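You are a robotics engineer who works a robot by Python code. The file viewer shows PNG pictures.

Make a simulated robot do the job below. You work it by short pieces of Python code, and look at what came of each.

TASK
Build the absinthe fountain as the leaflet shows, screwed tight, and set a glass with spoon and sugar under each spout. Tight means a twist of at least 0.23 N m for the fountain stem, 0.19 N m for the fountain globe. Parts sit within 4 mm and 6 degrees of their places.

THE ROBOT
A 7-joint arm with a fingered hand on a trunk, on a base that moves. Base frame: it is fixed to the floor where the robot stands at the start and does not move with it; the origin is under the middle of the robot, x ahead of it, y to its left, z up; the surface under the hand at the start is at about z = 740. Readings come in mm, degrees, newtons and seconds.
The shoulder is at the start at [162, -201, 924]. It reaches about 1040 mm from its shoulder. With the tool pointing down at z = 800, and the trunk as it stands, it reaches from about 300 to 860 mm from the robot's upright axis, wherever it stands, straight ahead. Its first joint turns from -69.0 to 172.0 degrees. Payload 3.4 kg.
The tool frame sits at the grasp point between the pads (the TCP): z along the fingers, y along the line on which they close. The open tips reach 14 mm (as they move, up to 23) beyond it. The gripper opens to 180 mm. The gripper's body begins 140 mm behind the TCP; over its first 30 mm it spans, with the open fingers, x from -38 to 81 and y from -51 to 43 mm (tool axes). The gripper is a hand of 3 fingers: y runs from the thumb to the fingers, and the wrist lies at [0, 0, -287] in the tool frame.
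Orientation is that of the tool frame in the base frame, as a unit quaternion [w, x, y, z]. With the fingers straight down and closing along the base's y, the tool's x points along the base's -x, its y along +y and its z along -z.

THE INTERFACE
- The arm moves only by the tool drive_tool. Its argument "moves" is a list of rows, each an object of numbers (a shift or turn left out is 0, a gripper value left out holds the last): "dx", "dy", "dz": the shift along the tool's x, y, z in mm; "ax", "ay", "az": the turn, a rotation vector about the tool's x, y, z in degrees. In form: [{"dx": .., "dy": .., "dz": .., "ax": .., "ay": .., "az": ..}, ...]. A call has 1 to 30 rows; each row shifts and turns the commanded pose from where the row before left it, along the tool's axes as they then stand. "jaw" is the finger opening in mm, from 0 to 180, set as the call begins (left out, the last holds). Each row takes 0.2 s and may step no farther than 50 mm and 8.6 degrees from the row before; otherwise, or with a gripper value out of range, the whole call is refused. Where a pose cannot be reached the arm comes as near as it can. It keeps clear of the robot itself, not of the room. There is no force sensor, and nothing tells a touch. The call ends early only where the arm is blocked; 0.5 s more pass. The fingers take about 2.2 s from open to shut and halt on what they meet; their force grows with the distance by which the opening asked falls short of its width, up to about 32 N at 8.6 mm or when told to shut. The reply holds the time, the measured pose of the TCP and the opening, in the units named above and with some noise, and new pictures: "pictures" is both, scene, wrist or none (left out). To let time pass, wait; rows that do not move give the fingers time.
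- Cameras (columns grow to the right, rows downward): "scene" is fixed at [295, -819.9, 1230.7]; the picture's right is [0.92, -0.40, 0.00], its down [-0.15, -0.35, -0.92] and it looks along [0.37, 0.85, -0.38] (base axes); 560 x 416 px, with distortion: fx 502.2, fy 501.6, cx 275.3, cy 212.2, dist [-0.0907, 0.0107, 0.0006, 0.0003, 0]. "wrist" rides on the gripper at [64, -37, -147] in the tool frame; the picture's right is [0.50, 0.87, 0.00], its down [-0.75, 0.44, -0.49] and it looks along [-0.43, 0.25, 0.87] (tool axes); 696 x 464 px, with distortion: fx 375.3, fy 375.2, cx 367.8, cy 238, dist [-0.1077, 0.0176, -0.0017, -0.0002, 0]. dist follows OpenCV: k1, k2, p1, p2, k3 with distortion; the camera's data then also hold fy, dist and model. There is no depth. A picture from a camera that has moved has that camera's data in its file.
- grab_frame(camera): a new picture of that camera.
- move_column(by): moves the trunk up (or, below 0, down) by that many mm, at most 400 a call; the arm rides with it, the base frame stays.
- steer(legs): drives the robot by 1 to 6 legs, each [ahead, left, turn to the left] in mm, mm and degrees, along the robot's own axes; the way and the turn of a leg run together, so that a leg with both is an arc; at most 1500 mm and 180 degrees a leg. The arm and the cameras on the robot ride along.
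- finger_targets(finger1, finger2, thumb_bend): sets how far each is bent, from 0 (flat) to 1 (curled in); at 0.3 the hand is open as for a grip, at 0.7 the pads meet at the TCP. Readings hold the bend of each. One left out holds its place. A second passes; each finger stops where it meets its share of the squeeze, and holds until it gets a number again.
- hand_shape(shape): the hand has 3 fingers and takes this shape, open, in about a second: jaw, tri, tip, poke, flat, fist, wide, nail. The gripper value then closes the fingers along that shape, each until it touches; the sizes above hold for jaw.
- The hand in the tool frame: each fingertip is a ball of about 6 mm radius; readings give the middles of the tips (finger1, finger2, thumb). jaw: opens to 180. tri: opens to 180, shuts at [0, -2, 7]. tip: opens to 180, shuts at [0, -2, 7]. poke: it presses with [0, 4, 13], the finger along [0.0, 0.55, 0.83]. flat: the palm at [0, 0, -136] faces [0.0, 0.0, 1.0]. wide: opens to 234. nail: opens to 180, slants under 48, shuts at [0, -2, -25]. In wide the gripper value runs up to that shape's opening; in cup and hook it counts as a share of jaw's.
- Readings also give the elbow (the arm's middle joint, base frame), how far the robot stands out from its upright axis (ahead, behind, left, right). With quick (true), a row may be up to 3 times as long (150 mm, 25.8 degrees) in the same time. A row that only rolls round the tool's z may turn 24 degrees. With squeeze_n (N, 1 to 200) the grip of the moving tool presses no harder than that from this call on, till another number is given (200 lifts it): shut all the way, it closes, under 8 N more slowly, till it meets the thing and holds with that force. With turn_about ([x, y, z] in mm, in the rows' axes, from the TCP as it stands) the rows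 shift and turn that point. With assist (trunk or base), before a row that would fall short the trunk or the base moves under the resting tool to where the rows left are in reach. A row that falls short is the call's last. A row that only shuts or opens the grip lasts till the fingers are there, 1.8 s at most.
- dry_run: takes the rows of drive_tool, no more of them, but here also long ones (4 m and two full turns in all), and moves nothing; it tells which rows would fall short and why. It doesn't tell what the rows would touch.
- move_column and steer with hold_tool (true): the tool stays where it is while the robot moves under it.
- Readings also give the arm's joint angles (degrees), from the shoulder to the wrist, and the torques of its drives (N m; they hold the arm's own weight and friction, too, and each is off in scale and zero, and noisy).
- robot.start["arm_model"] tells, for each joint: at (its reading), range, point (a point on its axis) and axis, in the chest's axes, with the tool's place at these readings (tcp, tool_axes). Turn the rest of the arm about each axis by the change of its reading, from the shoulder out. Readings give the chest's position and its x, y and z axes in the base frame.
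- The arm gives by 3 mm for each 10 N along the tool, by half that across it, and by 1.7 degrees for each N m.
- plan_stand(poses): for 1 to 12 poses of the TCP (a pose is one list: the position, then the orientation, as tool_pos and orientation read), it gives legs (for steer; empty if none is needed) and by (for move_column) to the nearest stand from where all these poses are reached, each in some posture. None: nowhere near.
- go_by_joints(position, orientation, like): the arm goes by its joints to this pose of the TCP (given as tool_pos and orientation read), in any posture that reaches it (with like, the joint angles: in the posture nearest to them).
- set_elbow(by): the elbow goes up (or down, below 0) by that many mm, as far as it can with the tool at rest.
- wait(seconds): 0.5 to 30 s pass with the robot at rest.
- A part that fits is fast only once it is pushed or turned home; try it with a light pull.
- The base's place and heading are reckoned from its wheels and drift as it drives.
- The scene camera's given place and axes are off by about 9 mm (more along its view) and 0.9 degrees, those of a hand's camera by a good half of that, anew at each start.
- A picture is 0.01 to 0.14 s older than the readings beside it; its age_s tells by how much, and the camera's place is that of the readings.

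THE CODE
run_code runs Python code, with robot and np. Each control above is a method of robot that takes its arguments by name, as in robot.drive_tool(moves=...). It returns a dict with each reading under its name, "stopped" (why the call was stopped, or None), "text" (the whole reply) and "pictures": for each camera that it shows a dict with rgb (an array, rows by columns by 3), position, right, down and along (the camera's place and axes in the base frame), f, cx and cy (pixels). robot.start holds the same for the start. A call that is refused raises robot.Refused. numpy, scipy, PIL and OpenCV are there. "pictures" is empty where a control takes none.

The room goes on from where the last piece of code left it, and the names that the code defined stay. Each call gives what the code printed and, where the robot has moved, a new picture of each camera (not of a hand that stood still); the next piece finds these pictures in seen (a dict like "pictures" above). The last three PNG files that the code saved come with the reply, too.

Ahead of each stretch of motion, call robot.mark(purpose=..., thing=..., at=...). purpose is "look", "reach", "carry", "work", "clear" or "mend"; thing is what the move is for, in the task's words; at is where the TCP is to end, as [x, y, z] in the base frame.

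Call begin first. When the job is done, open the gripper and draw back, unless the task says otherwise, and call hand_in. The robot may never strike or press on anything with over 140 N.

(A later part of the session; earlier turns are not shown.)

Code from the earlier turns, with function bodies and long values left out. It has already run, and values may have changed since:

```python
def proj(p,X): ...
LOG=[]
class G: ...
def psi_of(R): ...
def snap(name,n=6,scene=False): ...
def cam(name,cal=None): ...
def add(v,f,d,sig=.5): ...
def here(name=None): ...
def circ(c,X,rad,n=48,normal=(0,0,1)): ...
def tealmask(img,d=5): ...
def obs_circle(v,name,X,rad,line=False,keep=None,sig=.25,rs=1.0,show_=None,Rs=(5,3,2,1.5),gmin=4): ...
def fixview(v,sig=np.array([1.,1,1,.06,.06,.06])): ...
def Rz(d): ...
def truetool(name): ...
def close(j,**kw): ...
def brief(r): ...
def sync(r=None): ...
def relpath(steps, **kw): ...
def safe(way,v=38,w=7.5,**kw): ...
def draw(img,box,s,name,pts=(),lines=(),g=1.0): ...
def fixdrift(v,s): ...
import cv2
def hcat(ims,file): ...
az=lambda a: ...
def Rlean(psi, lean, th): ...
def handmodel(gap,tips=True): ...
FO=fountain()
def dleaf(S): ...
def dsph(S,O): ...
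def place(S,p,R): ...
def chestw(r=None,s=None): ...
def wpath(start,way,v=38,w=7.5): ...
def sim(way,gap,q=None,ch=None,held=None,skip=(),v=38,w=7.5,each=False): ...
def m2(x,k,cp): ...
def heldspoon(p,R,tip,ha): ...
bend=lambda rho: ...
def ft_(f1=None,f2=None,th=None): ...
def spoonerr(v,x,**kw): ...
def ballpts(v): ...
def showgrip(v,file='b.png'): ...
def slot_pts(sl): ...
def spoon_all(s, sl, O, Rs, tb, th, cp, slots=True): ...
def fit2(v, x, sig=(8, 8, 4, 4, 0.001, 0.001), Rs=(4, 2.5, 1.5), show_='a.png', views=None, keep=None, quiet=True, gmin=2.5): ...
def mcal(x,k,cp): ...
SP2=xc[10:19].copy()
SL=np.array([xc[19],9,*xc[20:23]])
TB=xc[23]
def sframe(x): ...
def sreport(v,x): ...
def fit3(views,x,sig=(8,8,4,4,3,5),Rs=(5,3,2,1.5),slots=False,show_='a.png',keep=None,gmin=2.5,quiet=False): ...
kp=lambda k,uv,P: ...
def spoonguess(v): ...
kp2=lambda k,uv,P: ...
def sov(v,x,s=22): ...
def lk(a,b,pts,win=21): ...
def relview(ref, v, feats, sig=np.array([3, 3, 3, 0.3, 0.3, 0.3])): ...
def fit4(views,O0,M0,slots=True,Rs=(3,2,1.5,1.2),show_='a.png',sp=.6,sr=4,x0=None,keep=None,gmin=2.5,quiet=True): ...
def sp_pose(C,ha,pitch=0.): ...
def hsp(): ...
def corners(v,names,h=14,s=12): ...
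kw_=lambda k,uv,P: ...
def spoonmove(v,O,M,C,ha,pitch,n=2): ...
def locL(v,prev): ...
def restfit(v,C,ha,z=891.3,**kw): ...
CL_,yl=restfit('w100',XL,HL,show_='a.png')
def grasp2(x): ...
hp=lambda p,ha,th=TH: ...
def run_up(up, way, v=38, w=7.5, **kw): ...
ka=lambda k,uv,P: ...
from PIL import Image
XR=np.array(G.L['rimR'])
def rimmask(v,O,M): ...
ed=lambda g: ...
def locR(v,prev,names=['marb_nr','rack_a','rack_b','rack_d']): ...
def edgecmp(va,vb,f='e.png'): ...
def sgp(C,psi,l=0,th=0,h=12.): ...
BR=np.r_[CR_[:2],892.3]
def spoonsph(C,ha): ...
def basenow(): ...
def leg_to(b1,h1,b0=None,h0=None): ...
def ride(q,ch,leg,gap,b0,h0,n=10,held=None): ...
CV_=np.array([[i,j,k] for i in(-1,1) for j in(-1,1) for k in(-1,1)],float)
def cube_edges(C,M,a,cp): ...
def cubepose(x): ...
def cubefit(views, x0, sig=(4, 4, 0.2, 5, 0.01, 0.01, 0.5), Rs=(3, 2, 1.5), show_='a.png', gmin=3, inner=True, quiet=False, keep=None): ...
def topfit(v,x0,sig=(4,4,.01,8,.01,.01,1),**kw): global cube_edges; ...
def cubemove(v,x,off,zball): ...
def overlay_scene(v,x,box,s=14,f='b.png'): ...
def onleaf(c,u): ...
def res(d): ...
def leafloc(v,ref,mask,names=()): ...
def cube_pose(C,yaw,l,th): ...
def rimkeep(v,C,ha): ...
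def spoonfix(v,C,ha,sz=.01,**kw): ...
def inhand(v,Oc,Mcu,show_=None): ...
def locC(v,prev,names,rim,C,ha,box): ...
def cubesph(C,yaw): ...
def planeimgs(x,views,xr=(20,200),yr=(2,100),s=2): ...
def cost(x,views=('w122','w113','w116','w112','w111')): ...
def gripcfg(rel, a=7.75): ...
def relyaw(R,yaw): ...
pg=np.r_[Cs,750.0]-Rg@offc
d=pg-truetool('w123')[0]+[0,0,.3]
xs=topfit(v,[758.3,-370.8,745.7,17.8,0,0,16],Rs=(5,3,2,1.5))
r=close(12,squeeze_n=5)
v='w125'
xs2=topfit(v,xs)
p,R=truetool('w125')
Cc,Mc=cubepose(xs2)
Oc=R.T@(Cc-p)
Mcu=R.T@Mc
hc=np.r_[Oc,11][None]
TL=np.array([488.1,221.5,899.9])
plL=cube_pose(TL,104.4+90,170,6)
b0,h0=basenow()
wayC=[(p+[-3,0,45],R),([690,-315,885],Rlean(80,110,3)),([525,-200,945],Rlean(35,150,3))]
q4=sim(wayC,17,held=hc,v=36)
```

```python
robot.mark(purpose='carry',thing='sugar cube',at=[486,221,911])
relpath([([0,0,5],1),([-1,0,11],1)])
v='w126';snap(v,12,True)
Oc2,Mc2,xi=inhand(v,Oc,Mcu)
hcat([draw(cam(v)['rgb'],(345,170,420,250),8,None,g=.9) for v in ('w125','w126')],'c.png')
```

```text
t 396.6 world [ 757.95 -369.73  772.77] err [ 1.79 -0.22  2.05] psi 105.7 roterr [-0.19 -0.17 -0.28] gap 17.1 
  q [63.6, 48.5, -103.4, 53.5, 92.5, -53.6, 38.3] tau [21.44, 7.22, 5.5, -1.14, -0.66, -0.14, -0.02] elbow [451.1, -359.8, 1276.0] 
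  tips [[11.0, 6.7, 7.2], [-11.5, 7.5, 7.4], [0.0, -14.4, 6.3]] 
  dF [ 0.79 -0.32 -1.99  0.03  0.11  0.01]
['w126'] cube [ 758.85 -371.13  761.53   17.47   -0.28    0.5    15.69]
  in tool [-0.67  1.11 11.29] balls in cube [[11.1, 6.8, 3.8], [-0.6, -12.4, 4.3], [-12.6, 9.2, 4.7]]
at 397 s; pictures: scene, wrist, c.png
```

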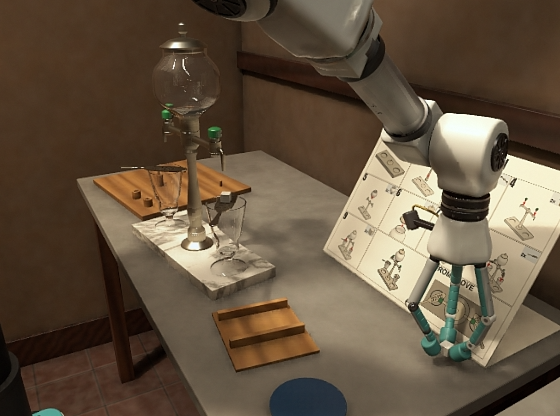

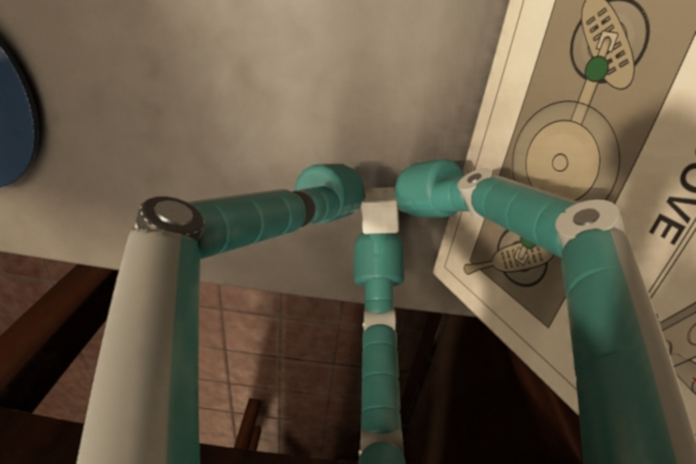

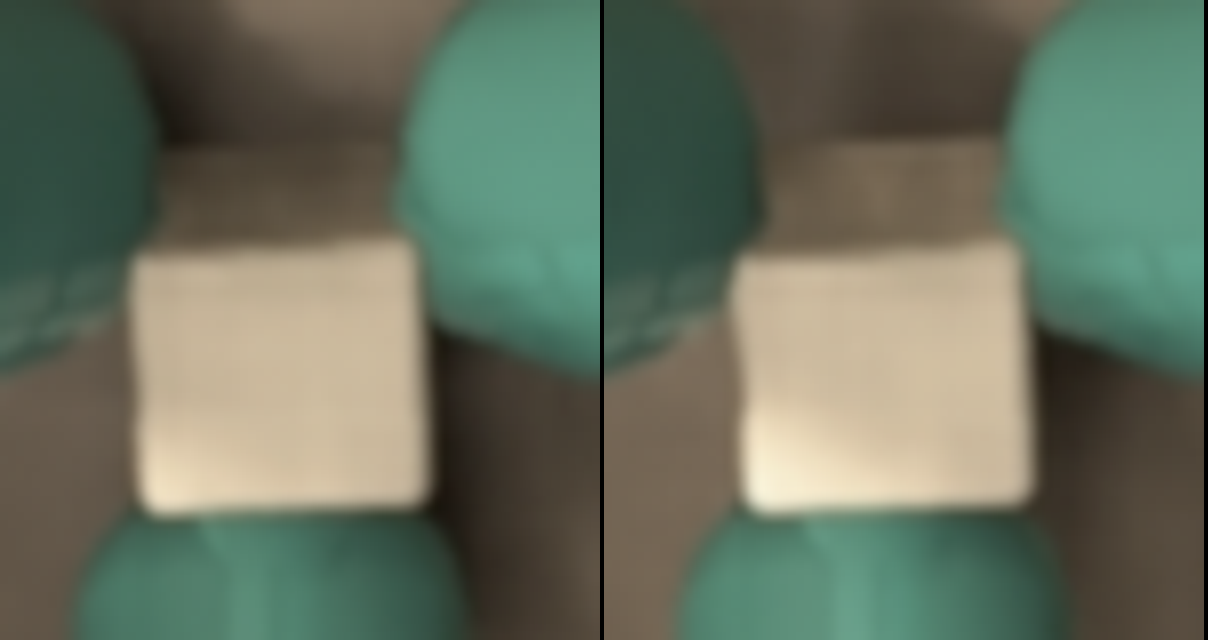

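```python
p,R=truetool('w126')
wayC=[(p+[-6,2,38],R),([690,-315,885],Rlean(80,110,3)),([528,-200,945],Rlean(33,150,3))]
q4=sim(wayC,17,held=hc,v=36)
r=safe(wayC,36,7.2)
snap('w127',8)
Oc2,Mc2,xi=inhand('w127',Oc,Mcu)
hcat([draw(cam(v)['rgb'],(345,170,420,250),8,None,g=.9) for v in ('w126','w127')],'c.png')
b0,h0=basenow();leg2=leg_to((-52,305),7);print(leg2)
ch8=ride(np.array(G.r['joint angles']),chestw(),leg2,17,b0,h0,n=8)
```

```text
11 rows; arm-F,hand-F,held-F,leaf,glass,zmin,qmargin [208. 133. 174.  31. 130. 775.  10.] ikerr 0.0 end q [  80.   75. -112.  134.   62.  -71.   23.] sw 11 end [208. 133. 174. 284. 130. 923.  10.]
t 399.6 world [ 525.07 -197.78  944.78] err [-2.93  2.22 -0.22] psi 33.1 roterr [0.   0.22 0.1 ] gap 17.0 
  q [77.6, 75.8, -110.2, 134.1, 61.0, -70.9, 23.2] tau [11.84, 2.36, 7.54, 3.22, -0.77, -0.04, -0.02] elbow [354.9, -491.1, 1371.3] 
  tips [[11.0, 6.7, 7.2], [-11.5, 5.5, 6.7], [0.0, -14.4, 6.3]] 
['w127'] cube [ 526.07 -197.52  933.54   90.1    -0.52    1.25   15.73]
  in tool [-0.15  0.74 11.27] balls in cube [[11.1, 6.2, 3.8], [-2.2, -11.9, 5.0], [-12.6, 8.6, 4.7]]
[np.float64(-65.05299551625964), np.float64(305.63051261417985), np.float64(-8.276519556783631)]
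[[ 524 -202  948  211  137  289  133   82]
 [ 502 -175  948  187  122  305  116   61]
 [ 481 -148  948  165  113  322  103   49]
 [ 461 -120  948  145  106  338   96   46]
 [ 440  -92  948  129   92  353   88   48]
 [ 421  -64  948  115   82  368   87   64]
 [ 402  -36  948  107   78  382   93   88]
 [ 383   -7  948  102   80  396  105  113]
 [ 365   23  948  103   73  411  123  135]] psi 41.4 elbow [ 153. -249. 1365.]
at 400 s; pictures: scene, wrist, c.png
```

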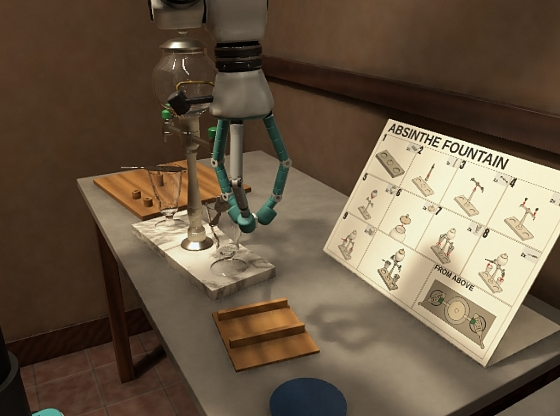

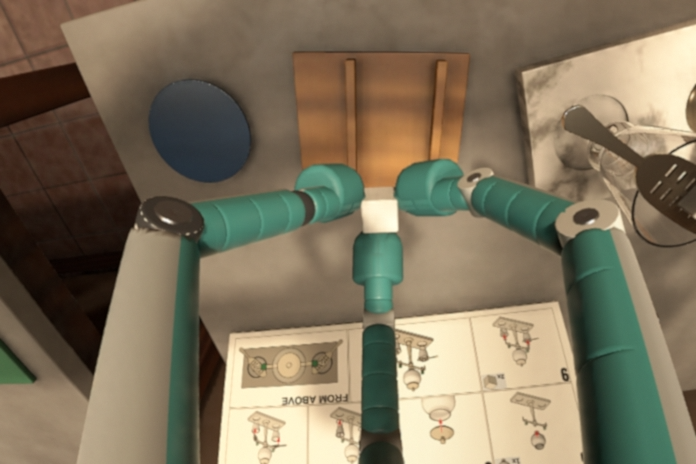

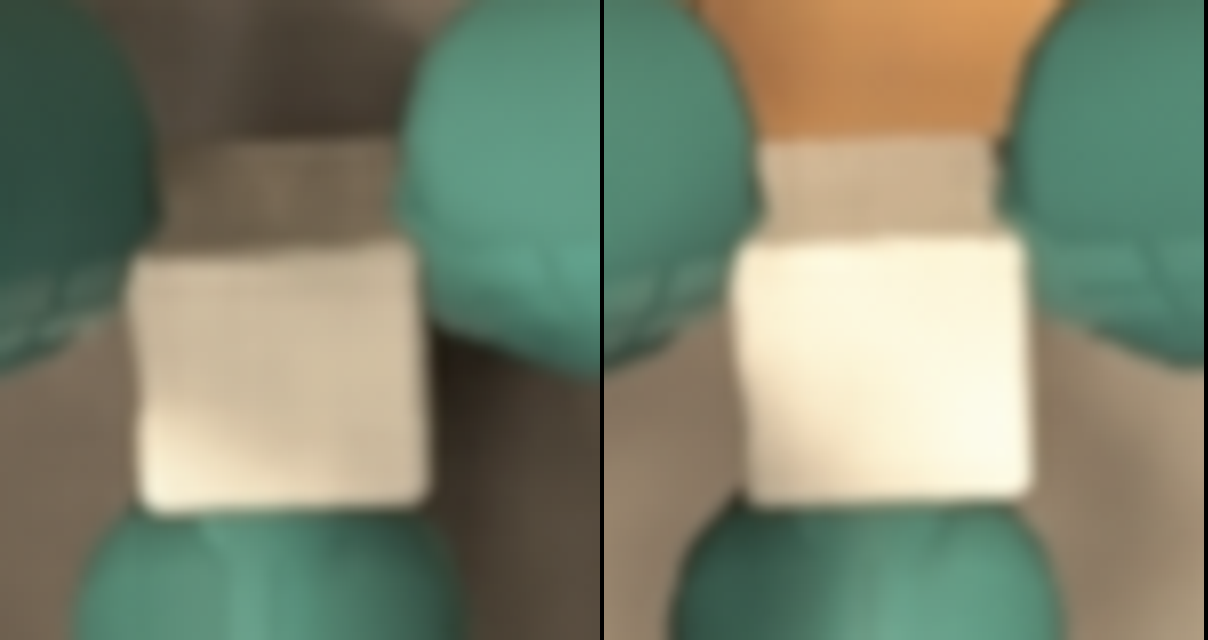

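```python
leg=[round(float(x),1) for x in leg2]
r=robot.steer(legs=[leg]);LOG.append(r);G.r=r
print(r['clock'],r['stopped'],r['robot x, y, heading'],r['joint angles'],r['finger_gap'])
G.cal['drift'][7]=G.cal['drift'][6].copy();G.stand=7
sync();snap('w128',10,True)
print(basenow(),here()[0])
Image.fromarray(draw(cam('w128')['rgb'],(0,0,696,464),2,None,pts=[proj(cam('w128'),G.L[k])[0] for k in ['rack_a','rack_b','rack_c','rack_d','marb_nr','marb_fr','marb_nl','marb_fl']],lines=[circ(cam('w128'),XR,35.9)],g=.8)).save('b.png')
Oc2,Mc2,xi=inhand('w128',Oc,Mcu)
```

```text
402.3 None [-48.3, 309.2, 7.2] [77.6, 75.7, -110.1, 134.2, 61.1, -71.1, 23.4] 17.5
(array([-50.92, 306.28]), np.float64(7.276519556783632)) [366.13  26.52 945.89]
['w128'] cube [367.14  26.43 934.64  82.52  -0.52   1.3   15.79]
  in tool [-0.27  0.58 11.27] balls in cube [[11.4, 6.1, 3.8], [-2.2, -11.9, 5.0], [-12.3, 8.7, 4.7]]
at 402 s; pictures: scene, wrist, b.png
```

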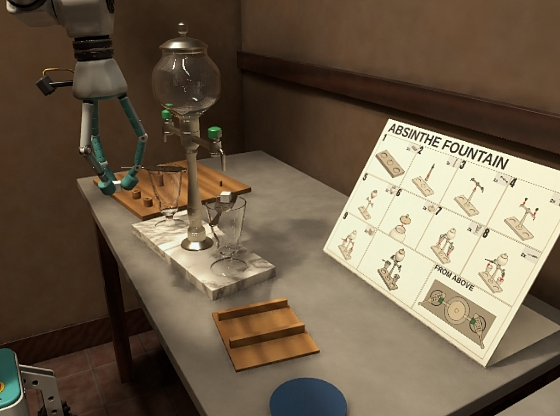

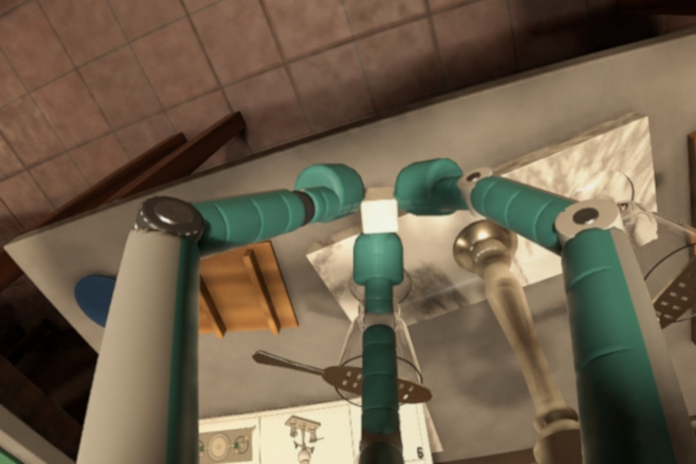

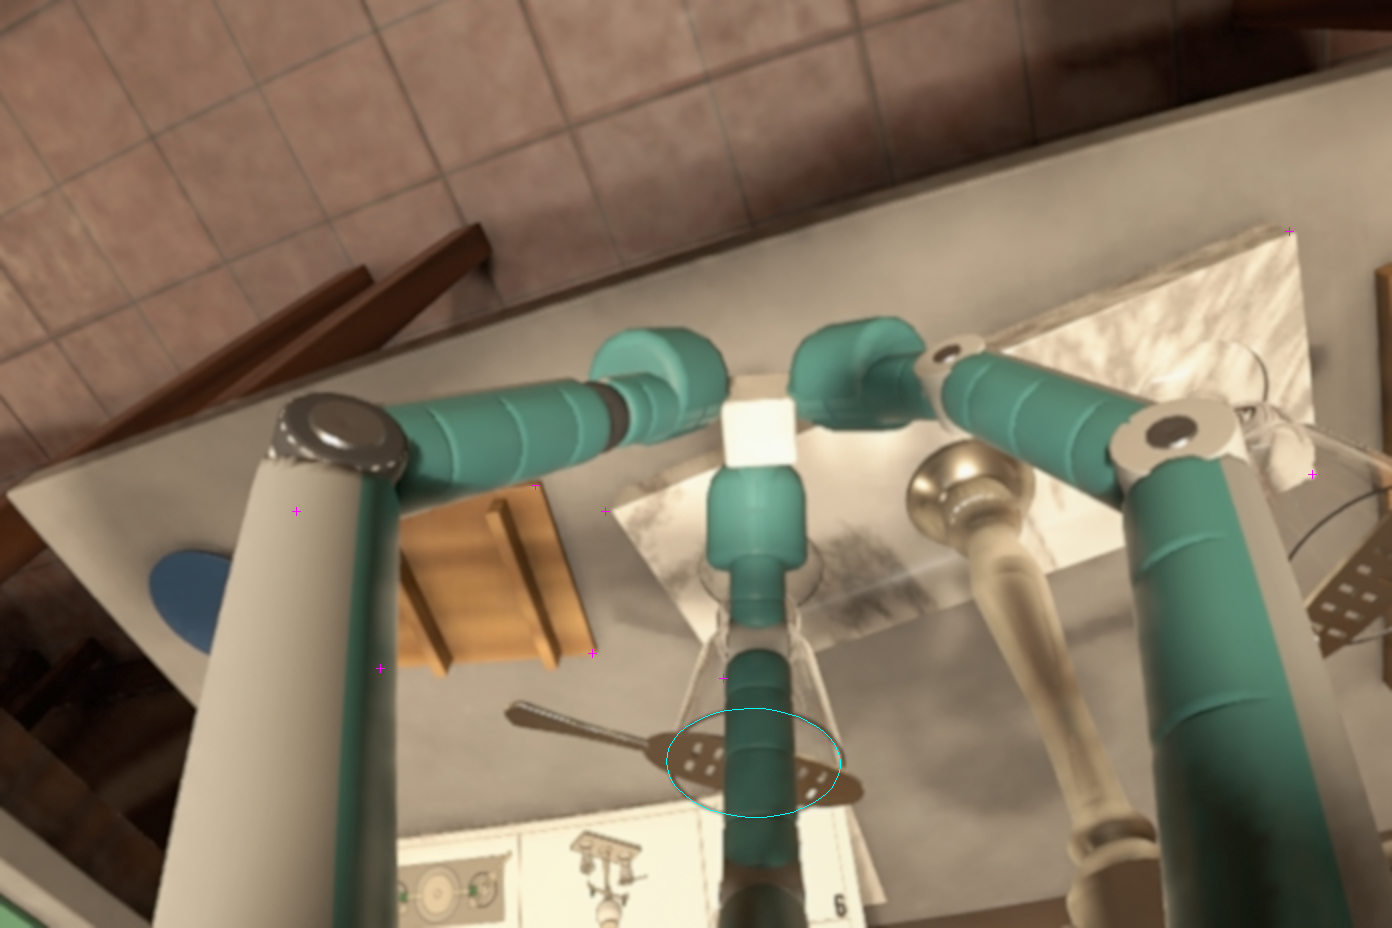

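```python
fs=corners('w128',['marb_nl','marb_nr','rack_a','rack_d'])
```

```text
at 402 s; pictures: b.png
```

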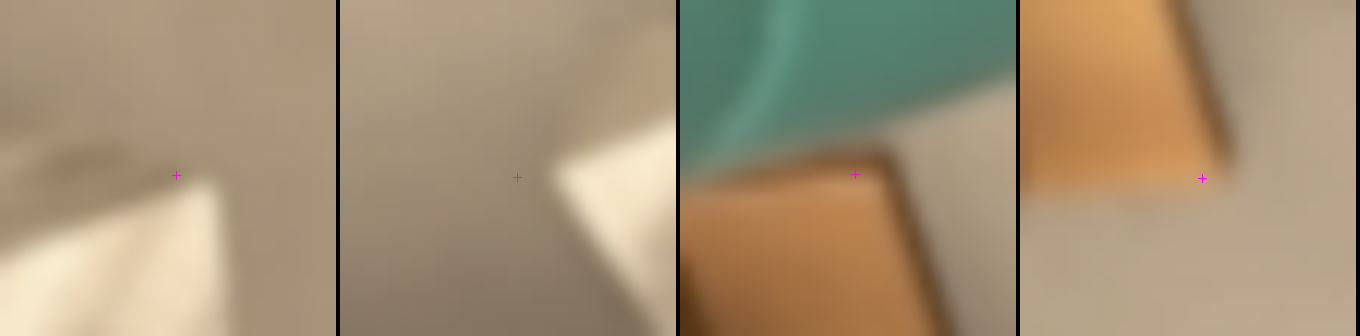

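```python
v='w128';add(v,fs['marb_nl'],{'marb_nl':(216,177)},.7);add(v,fs['marb_nr'],{'marb_nr':(548,172)},.7);add(v,fs['rack_a'],{'rack_a':(884,164)},1.);add(v,fs['rack_d'],{'rack_d':(1232,184)},1.)
fixdrift(v,7)
Oc,Mcu,xi=inhand(v,Oc,Mcu);p,R=truetool(v);psi_c=psi_of(R);yaw_c=xi[3]
plL=cube_pose(TL,104.4,170,6);print(plL[0],psi_of(plL[1]))
H=np.vstack([handmodel(17),hc])
for a in (95,104,115,125,135):
    print(a,[round(float(dsph(place(H,plL[0]+az(a)*s+[0,0,6+s*.15],plL[1]),FO)),1) for s in range(0,70,6)])
```

```text
drift [-2.94 -5.19  0.17] view [-0.01 -0.03  0.05  0.   -0.   -0.  ] res [ 0.  -0.1  0.1  0.1  0.1  0.5 -0.4 -0.7]
['w128'] cube [366.94  23.2  934.58  82.61  -0.51   1.3   15.79]
  in tool [-0.27  0.58 11.27] balls in cube [[11.4, 6.1, 3.8], [-2.2, -11.9, 5.0], [-12.3, 8.7, 4.7]]
[486.5  221.25 911.07] 19.452853520689843
95 [13.6, 13.9, 13.8, 11.0, 9.2, 8.8, 9.4, 9.7, 11.4, 14.4, 18.1, 22.4]
104 [13.6, 13.3, 14.1, 12.7, 11.6, 11.8, 13.2, 15.6, 18.3, 21.4, 25.1, 29.3]
115 [13.6, 12.4, 12.4, 13.6, 14.9, 15.8, 17.7, 20.5, 24.0, 28.1, 32.5, 37.2]
125 [13.6, 11.7, 11.0, 11.5, 13.1, 15.9, 19.4, 23.5, 28.0, 32.9, 37.5, 42.3]
135 [13.6, 11.0, 9.5, 9.3, 10.4, 12.7, 16.0, 19.9, 24.3, 29.1, 34.2, 39.5]
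at 402 s; pictures: none, as the robot has not moved
```

```python
oL=az(114)
wayL=[([362,190,950],Rlean(29,165,4)),([392,290,945],Rlean(22,170,6)),(plL[0]+oL*98+[0,0,18],plL[1]),(plL[0]+oL*55+[0,0,14],plL[1])]
q5=sim(wayL,17,held=hc,v=36)
SPL2=spoonsph(np.r_[CL_[:2],891],149.1)
ps=wpath((p,R),wayL,10,3);print(min(dsph(place(H,a,b),SPL2) for a,b in ps))
r=safe(wayL,36,7)
v='w129';snap(v,12,True)
Image.fromarray(draw(cam(v)['rgb'],(0,0,696,464),2,None,pts=[proj(cam(v),G.L[k])[0] for k in ['marb_nr','marb_fr','marb_nl','marb_fl','tray_nr','tray_fr']],lines=[circ(cam(v),G.L['rimL'],35.9)],g=.8)).save('b.png')
```

```text
11 rows; arm-F,hand-F,held-F,leaf,glass,zmin,qmargin [ 67.  28.  48. 405.  19. 903.   8.] ikerr 0.0 end q [  78.   35. -107.  112.   64.  -73.   20.] sw 5 end [ 67.  28.  48. 405.  19. 903.  32.]
16.077474732597576
t 405.8 world [467.64 270.37 923.28] err [ 3.51 -1.14 -1.79] psi 19.4 roterr [-0.07 -0.13 -0.01] gap 17.2 
  q [77.3, 36.2, -106.9, 113.2, 63.5, -73.4, 20.5] tau [20.55, -0.04, 8.33, 2.29, -0.89, 0.06, -0.05] elbow [335.3, -52.7, 1322.8] 
  tips [[11.0, 6.7, 7.2], [-12.5, 6.1, 6.8], [0.0, -14.4, 6.3]]
at 406 s; pictures: scene, wrist, b.png
```

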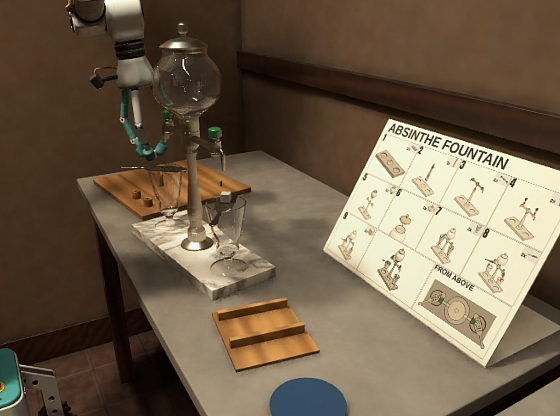

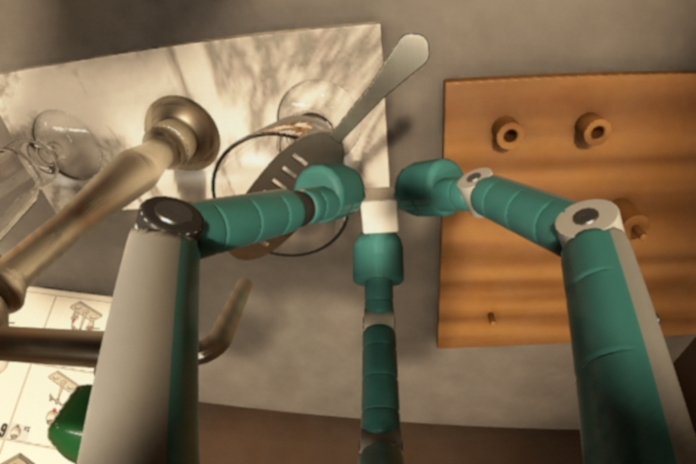

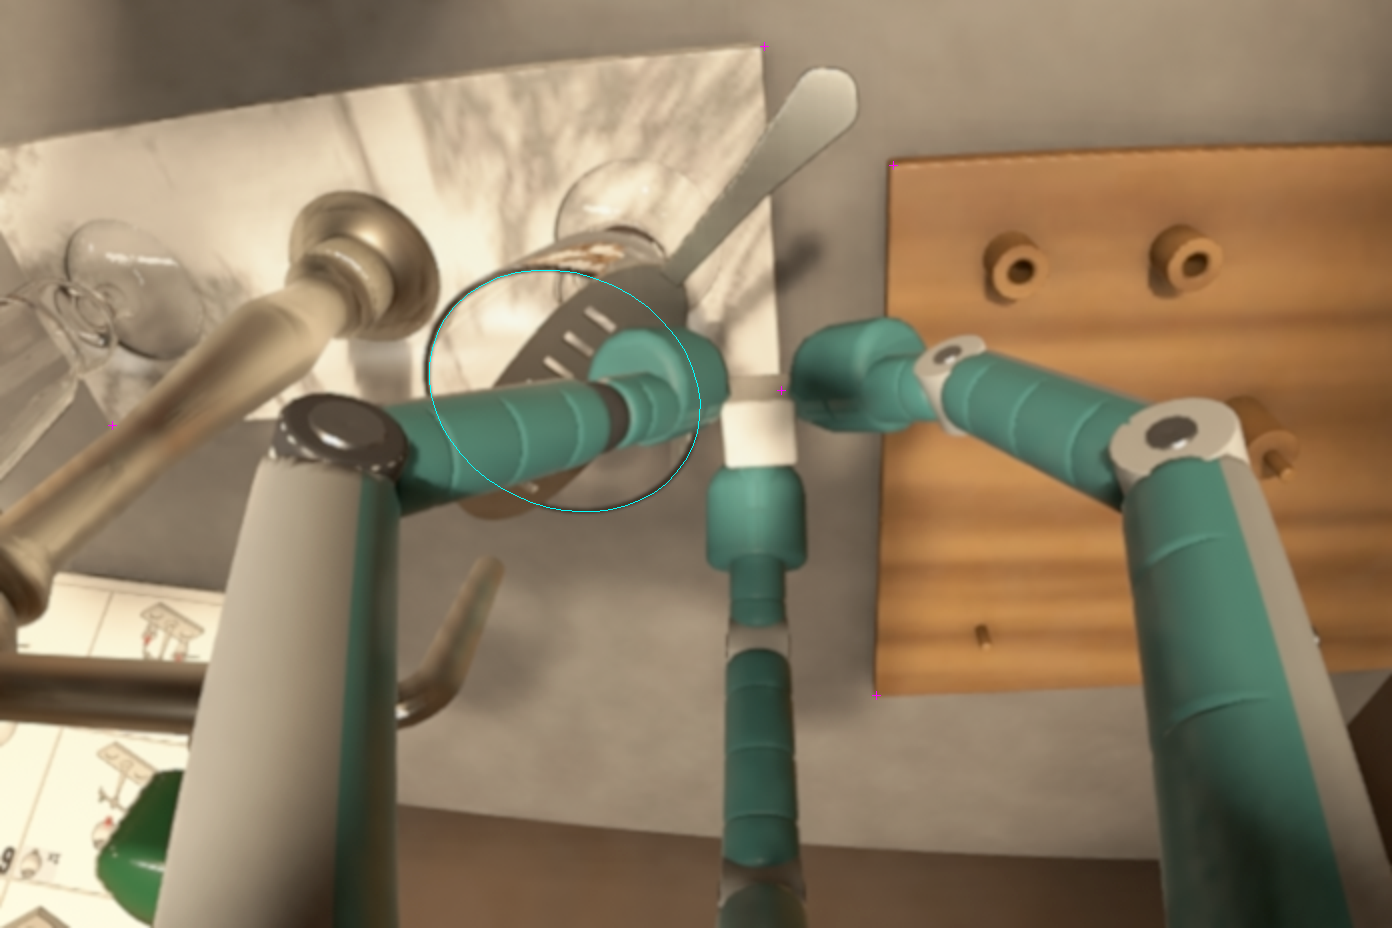

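```python
fs=corners(v,['marb_nl','tray_nr','tray_fr'])
c=cam(v);Image.fromarray(draw(c['rgb'],(0,260,280,464),4,None,lines=[circ(c,s[:3],s[3],normal=s[:3]-c['position']) for s in FO if s[1]>190 and s[2]>900],g=.8)).save('c.png')
```

```text
at 406 s; pictures: b.png, c.png
```

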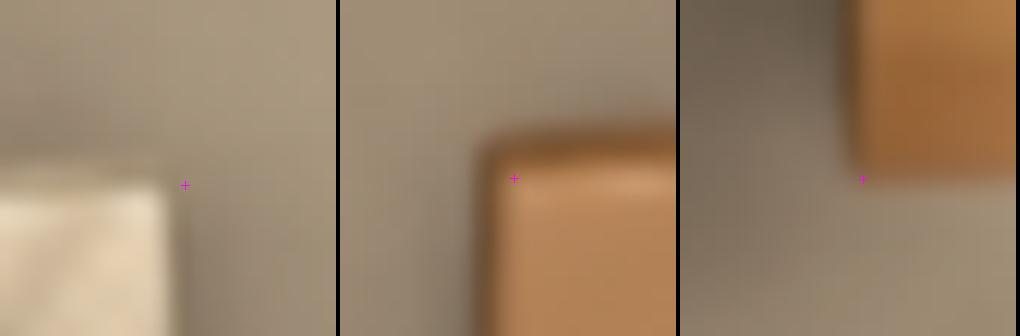

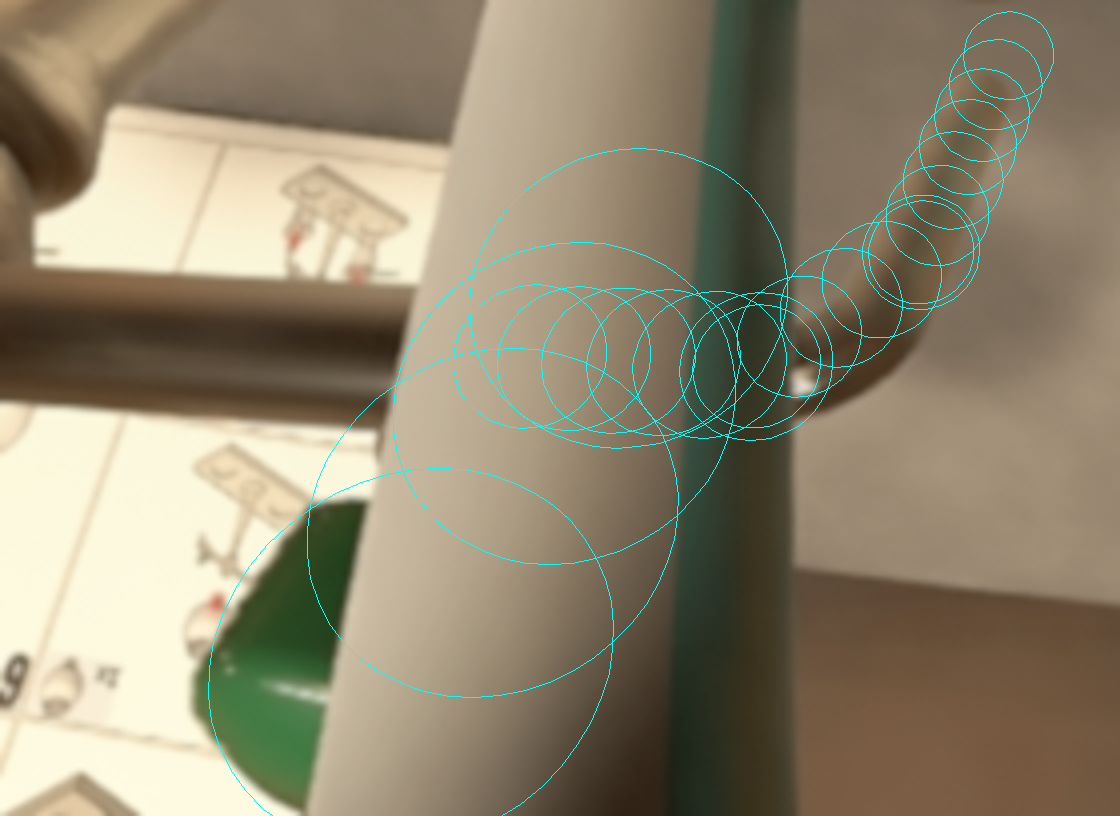

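```python
add(v,fs['marb_nl'],{'marb_nl':(168,190)},.7);add(v,fs['tray_nr'],{'tray_nr':(498,166)},1.);add(v,fs['tray_fr'],{'tray_fr':(858,186)},1.)
def rimkeep(v,C,ha):
    c=cam(v);P,_=spoon_all(SP2,SL,np.array(C)-az(ha)*47.3,Rz(ha),TB,TB,c['position'],False);m=np.zeros(c['rgb'].shape[:2],np.uint8);cv2.fillConvexPoly(m,cv2.convexHull(proj(c,P[np.linalg.norm(P-P[0],axis=1)<96]).astype(np.int32)),1)
    p,R=truetool(v);cv2.fillConvexPoly(m,cv2.convexHull(proj(c,p+(Oc+CV_@Mcu.T*8)@R.T).astype(np.int32)),1)
    m=cv2.dilate(m,np.ones((7,7),np.uint8))|tealmask(c['rgb'],5).astype(np.uint8)
    return lambda I,T,uv:(m[uv[:,1].astype(int).clip(0,463),uv[:,0].astype(int).clip(0,695)]==0)&~((uv[:,0]>445)&(uv[:,0]<500)&(uv[:,1]<205)&(uv[:,1]>160))
CL2=np.r_[CL_[:2],891.3]
fixview(v);obs_circle(v,'rimL',G.L['rimL'],35.9,line=True,keep=rimkeep(v,CL2,149.1),show_='c.png');fixview(v);print(truetool(v)[0])
cs,ya=spoonfix(v,CL2,149.1)
Oc,Mcu,xi=inhand(v,Oc,Mcu)
TL=np.r_[(cs[:2]+G.L['rimL'][:2])/2,900.1];d=TL+[0,0,6]-xi[:3];print(TL,d)
p,R=truetool(v);steps=[(d*[.35,.35,.15],1),(d*[.35,.35,.25],1),(d*[.2,.2,.3],1),(d*[.1,.1,.3],1)]
pp=p+np.cumsum([s[0] for s in steps],0);pl=np.vstack([np.linspace(a,b,5) for a,b in zip([p,*pp[:-1]],pp)]);cl=[dsph(place(H,a,R),FO) for a in pl];print(np.round(cl,1),min(dsph(place(handmodel(17),a,R),SPL2) for a in pl))
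```

```text
w129 view fix [ 0.8  -0.09  0.04  0.01  0.01  0.01] res [ 0.3 -0.4  0.3  1.1 -0.3 -0.5]
w129 rimL [487.32 222.07  35.93]
w129 view fix [ 0.64  0.3  -0.3   0.01  0.01  0.01] res [ 0.5 -0.7  0.4  0.9 -0.2 -0.8 -0.1  0.1]
[467.56 271.04 923.66]
w129 blade [488.11 221.66 891.3 ] yaw 148.8
['w129'] cube [469.46 271.29 912.49 104.8   -3.73   2.32  15.65]
  in tool [-0.52  0.66 11.3 ] balls in cube [[11.5, 6.2, 3.9], [-2.2, -12.8, 4.9], [-12.1, 9.1, 4.8]]
[487.94 221.75 900.1 ] [ 18.49 -49.54  -6.39]
[26.1 22.9 20.  17.5 15.4 15.4 13.9 13.1 13.  12.8 12.8 12.2 11.8 11.6 11.6 11.6 11.9 12.3 12.7 13.2] 6.966305234302549
at 406 s; pictures: c.png, a.png
```

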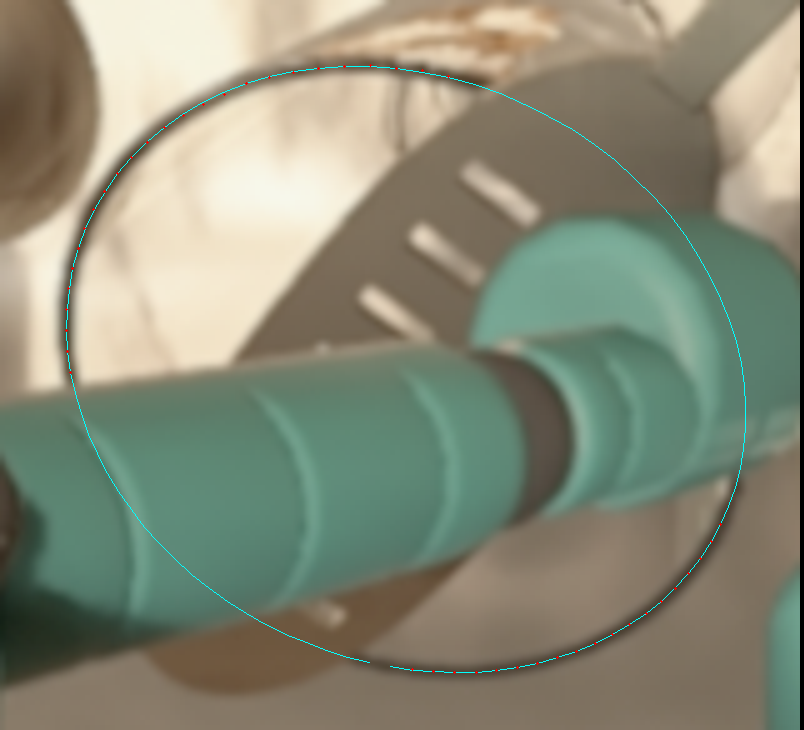

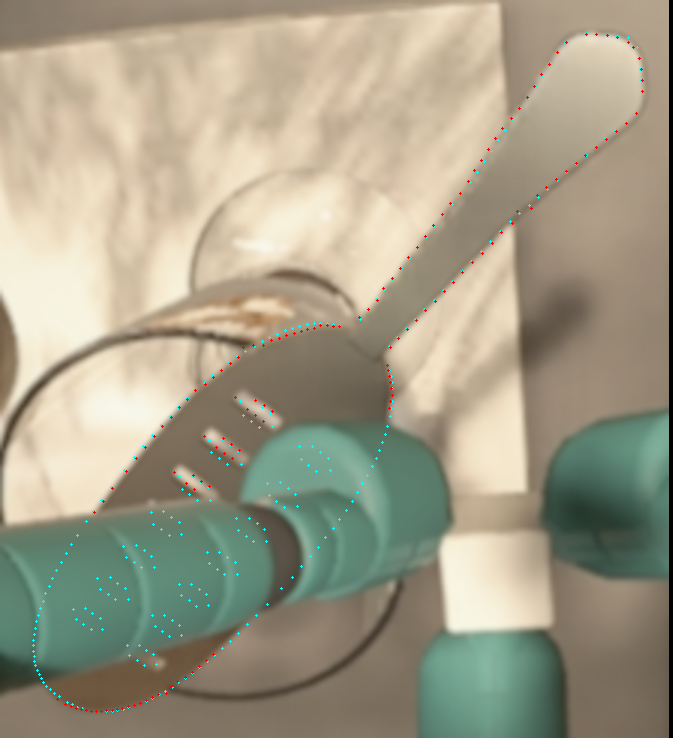

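```python
relpath(steps)
xi=locC('w130','w129',['marb_nl','tray_nr','tray_fr'],'rimL',CL2,148.9,(135,135,195,190))
```

```text
t 406.9 world [480.74 223.4  918.17] err [-1.87  1.46 -0.5 ] psi 19.3 roterr [-0.12 -0.11 -0.13] gap 17.2 
  q [76.9, 41.8, -107.0, 113.0, 63.2, -71.3, 15.1] tau [20.9, 1.21, 8.39, 2.4, -0.67, -0.15, -0.16] elbow [319.1, -84.8, 1326.2] 
  tips [[11.0, 6.7, 7.2], [-12.5, 6.1, 6.8], [0.0, -14.4, 6.3]] 
  dF [ 0.89  2.72 -2.09 -0.59 -0.17 -0.17]
marb_nl [451.75  16.33] d [ 0.39 -2.  ] 0.98 
tray_fr [477.31 349.28] d [ 0.59 -0.71] 0.90 
w130 rimL [486.41 221.94  36.06]
w130 view fix [-0.3   1.19  0.26  0.03 -0.01  0.01] res [ 1.  -0.1 -0.5 -1.6 -0.2  0.3]
tool [481.83 223.29 918.62]
w130 blade [488.08 221.6  891.3 ] yaw 148.7
['w130'] cube [483.74 223.58 907.45 103.46  -3.71   2.29  15.71]
  in tool [-0.53  0.7  11.3 ] balls in cube [[11.3, 6.6, 3.9], [-2.0, -12.8, 4.9], [-12.4, 8.8, 4.7]]
at 407 s; pictures: scene, wrist, c.png, a.png, b.png
```

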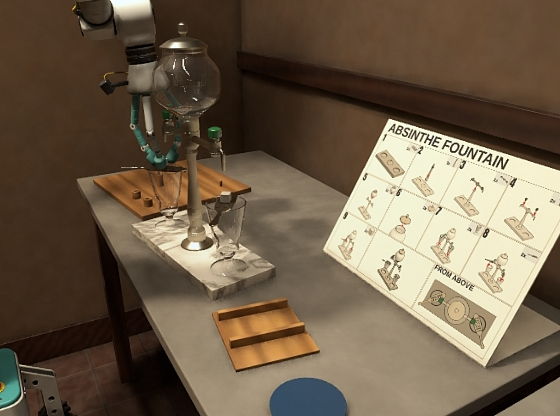

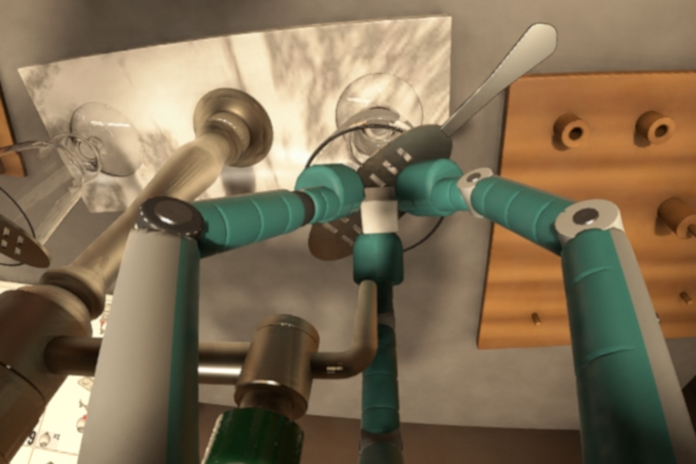

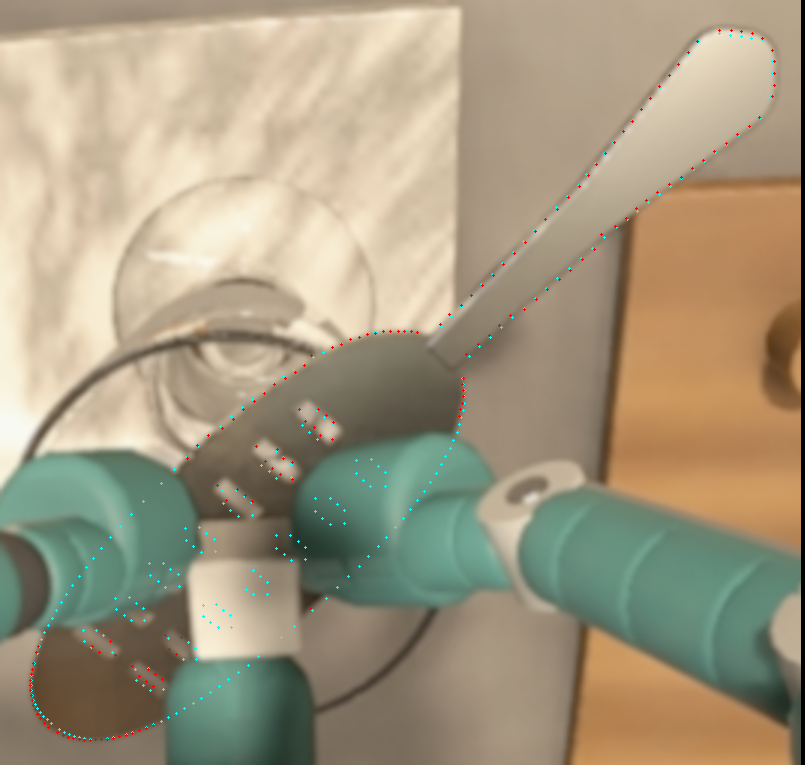

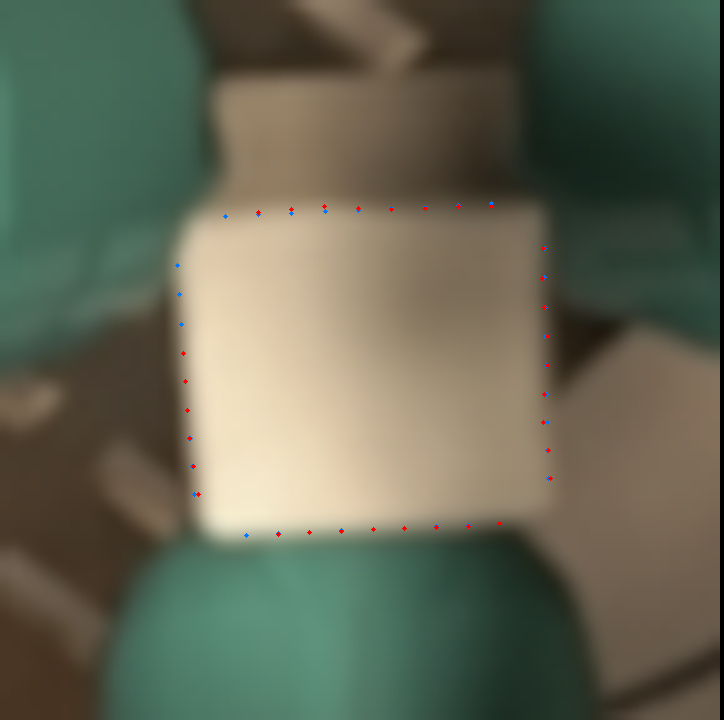

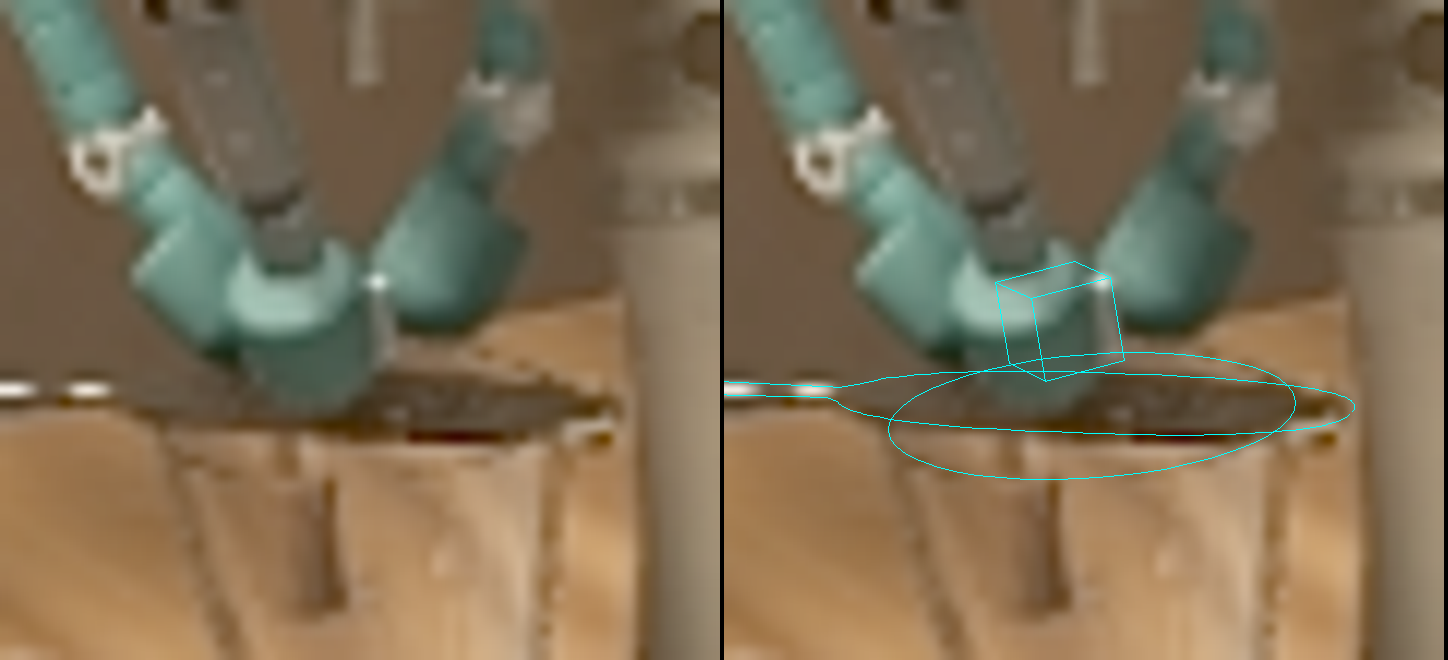

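```python
relpath([([4.1,-1.8,-2.5],1,Rz(0.6)),([0,0,-3.3],1)])
xi=locC('w131','w130',['marb_nl','tray_nr','tray_fr'],'rimL',CL2,148.9,(135,135,195,190))
```

```text
t 407.7 world [487.49 222.13 913.37] err [0.78 1.97 0.49] psi 18.9 roterr [-0.07 -0.05  0.05] gap 17.2 
  q [77.8, 41.4, -108.4, 111.7, 63.8, -69.8, 14.1] tau [20.5, 0.06, 7.73, 2.61, -0.84, -0.01, -0.12] elbow [319.7, -82.7, 1331.0] 
  tips [[11.0, 6.7, 7.2], [-12.5, 6.1, 6.8], [0.0, -14.4, 6.3]] 
  dF [ 0.27 -2.06  2.24  0.48  0.45  0.08]
tray_fr [479.13 350.86] d [0.4  0.28] 1.00 
w131 rimL [488.04 222.71  36.03]
w131 view fix [-0.76 -0.37  0.43  0.03 -0.01 -0.01] res [ 0.1 -1.  -0.1  0.1]
tool [487.52 221.32 912.79]
w131 blade [488.02 221.74 891.3 ] yaw 148.7
['w131'] cube [489.45 221.65 901.62 104.03  -3.64   2.29  15.66]
  in tool [-0.55  0.73 11.3 ] balls in cube [[11.3, 6.6, 3.9], [-2.0, -12.8, 4.9], [-12.4, 8.9, 4.7]]
at 408 s; pictures: scene, wrist, c.png, a.png, b.png
```

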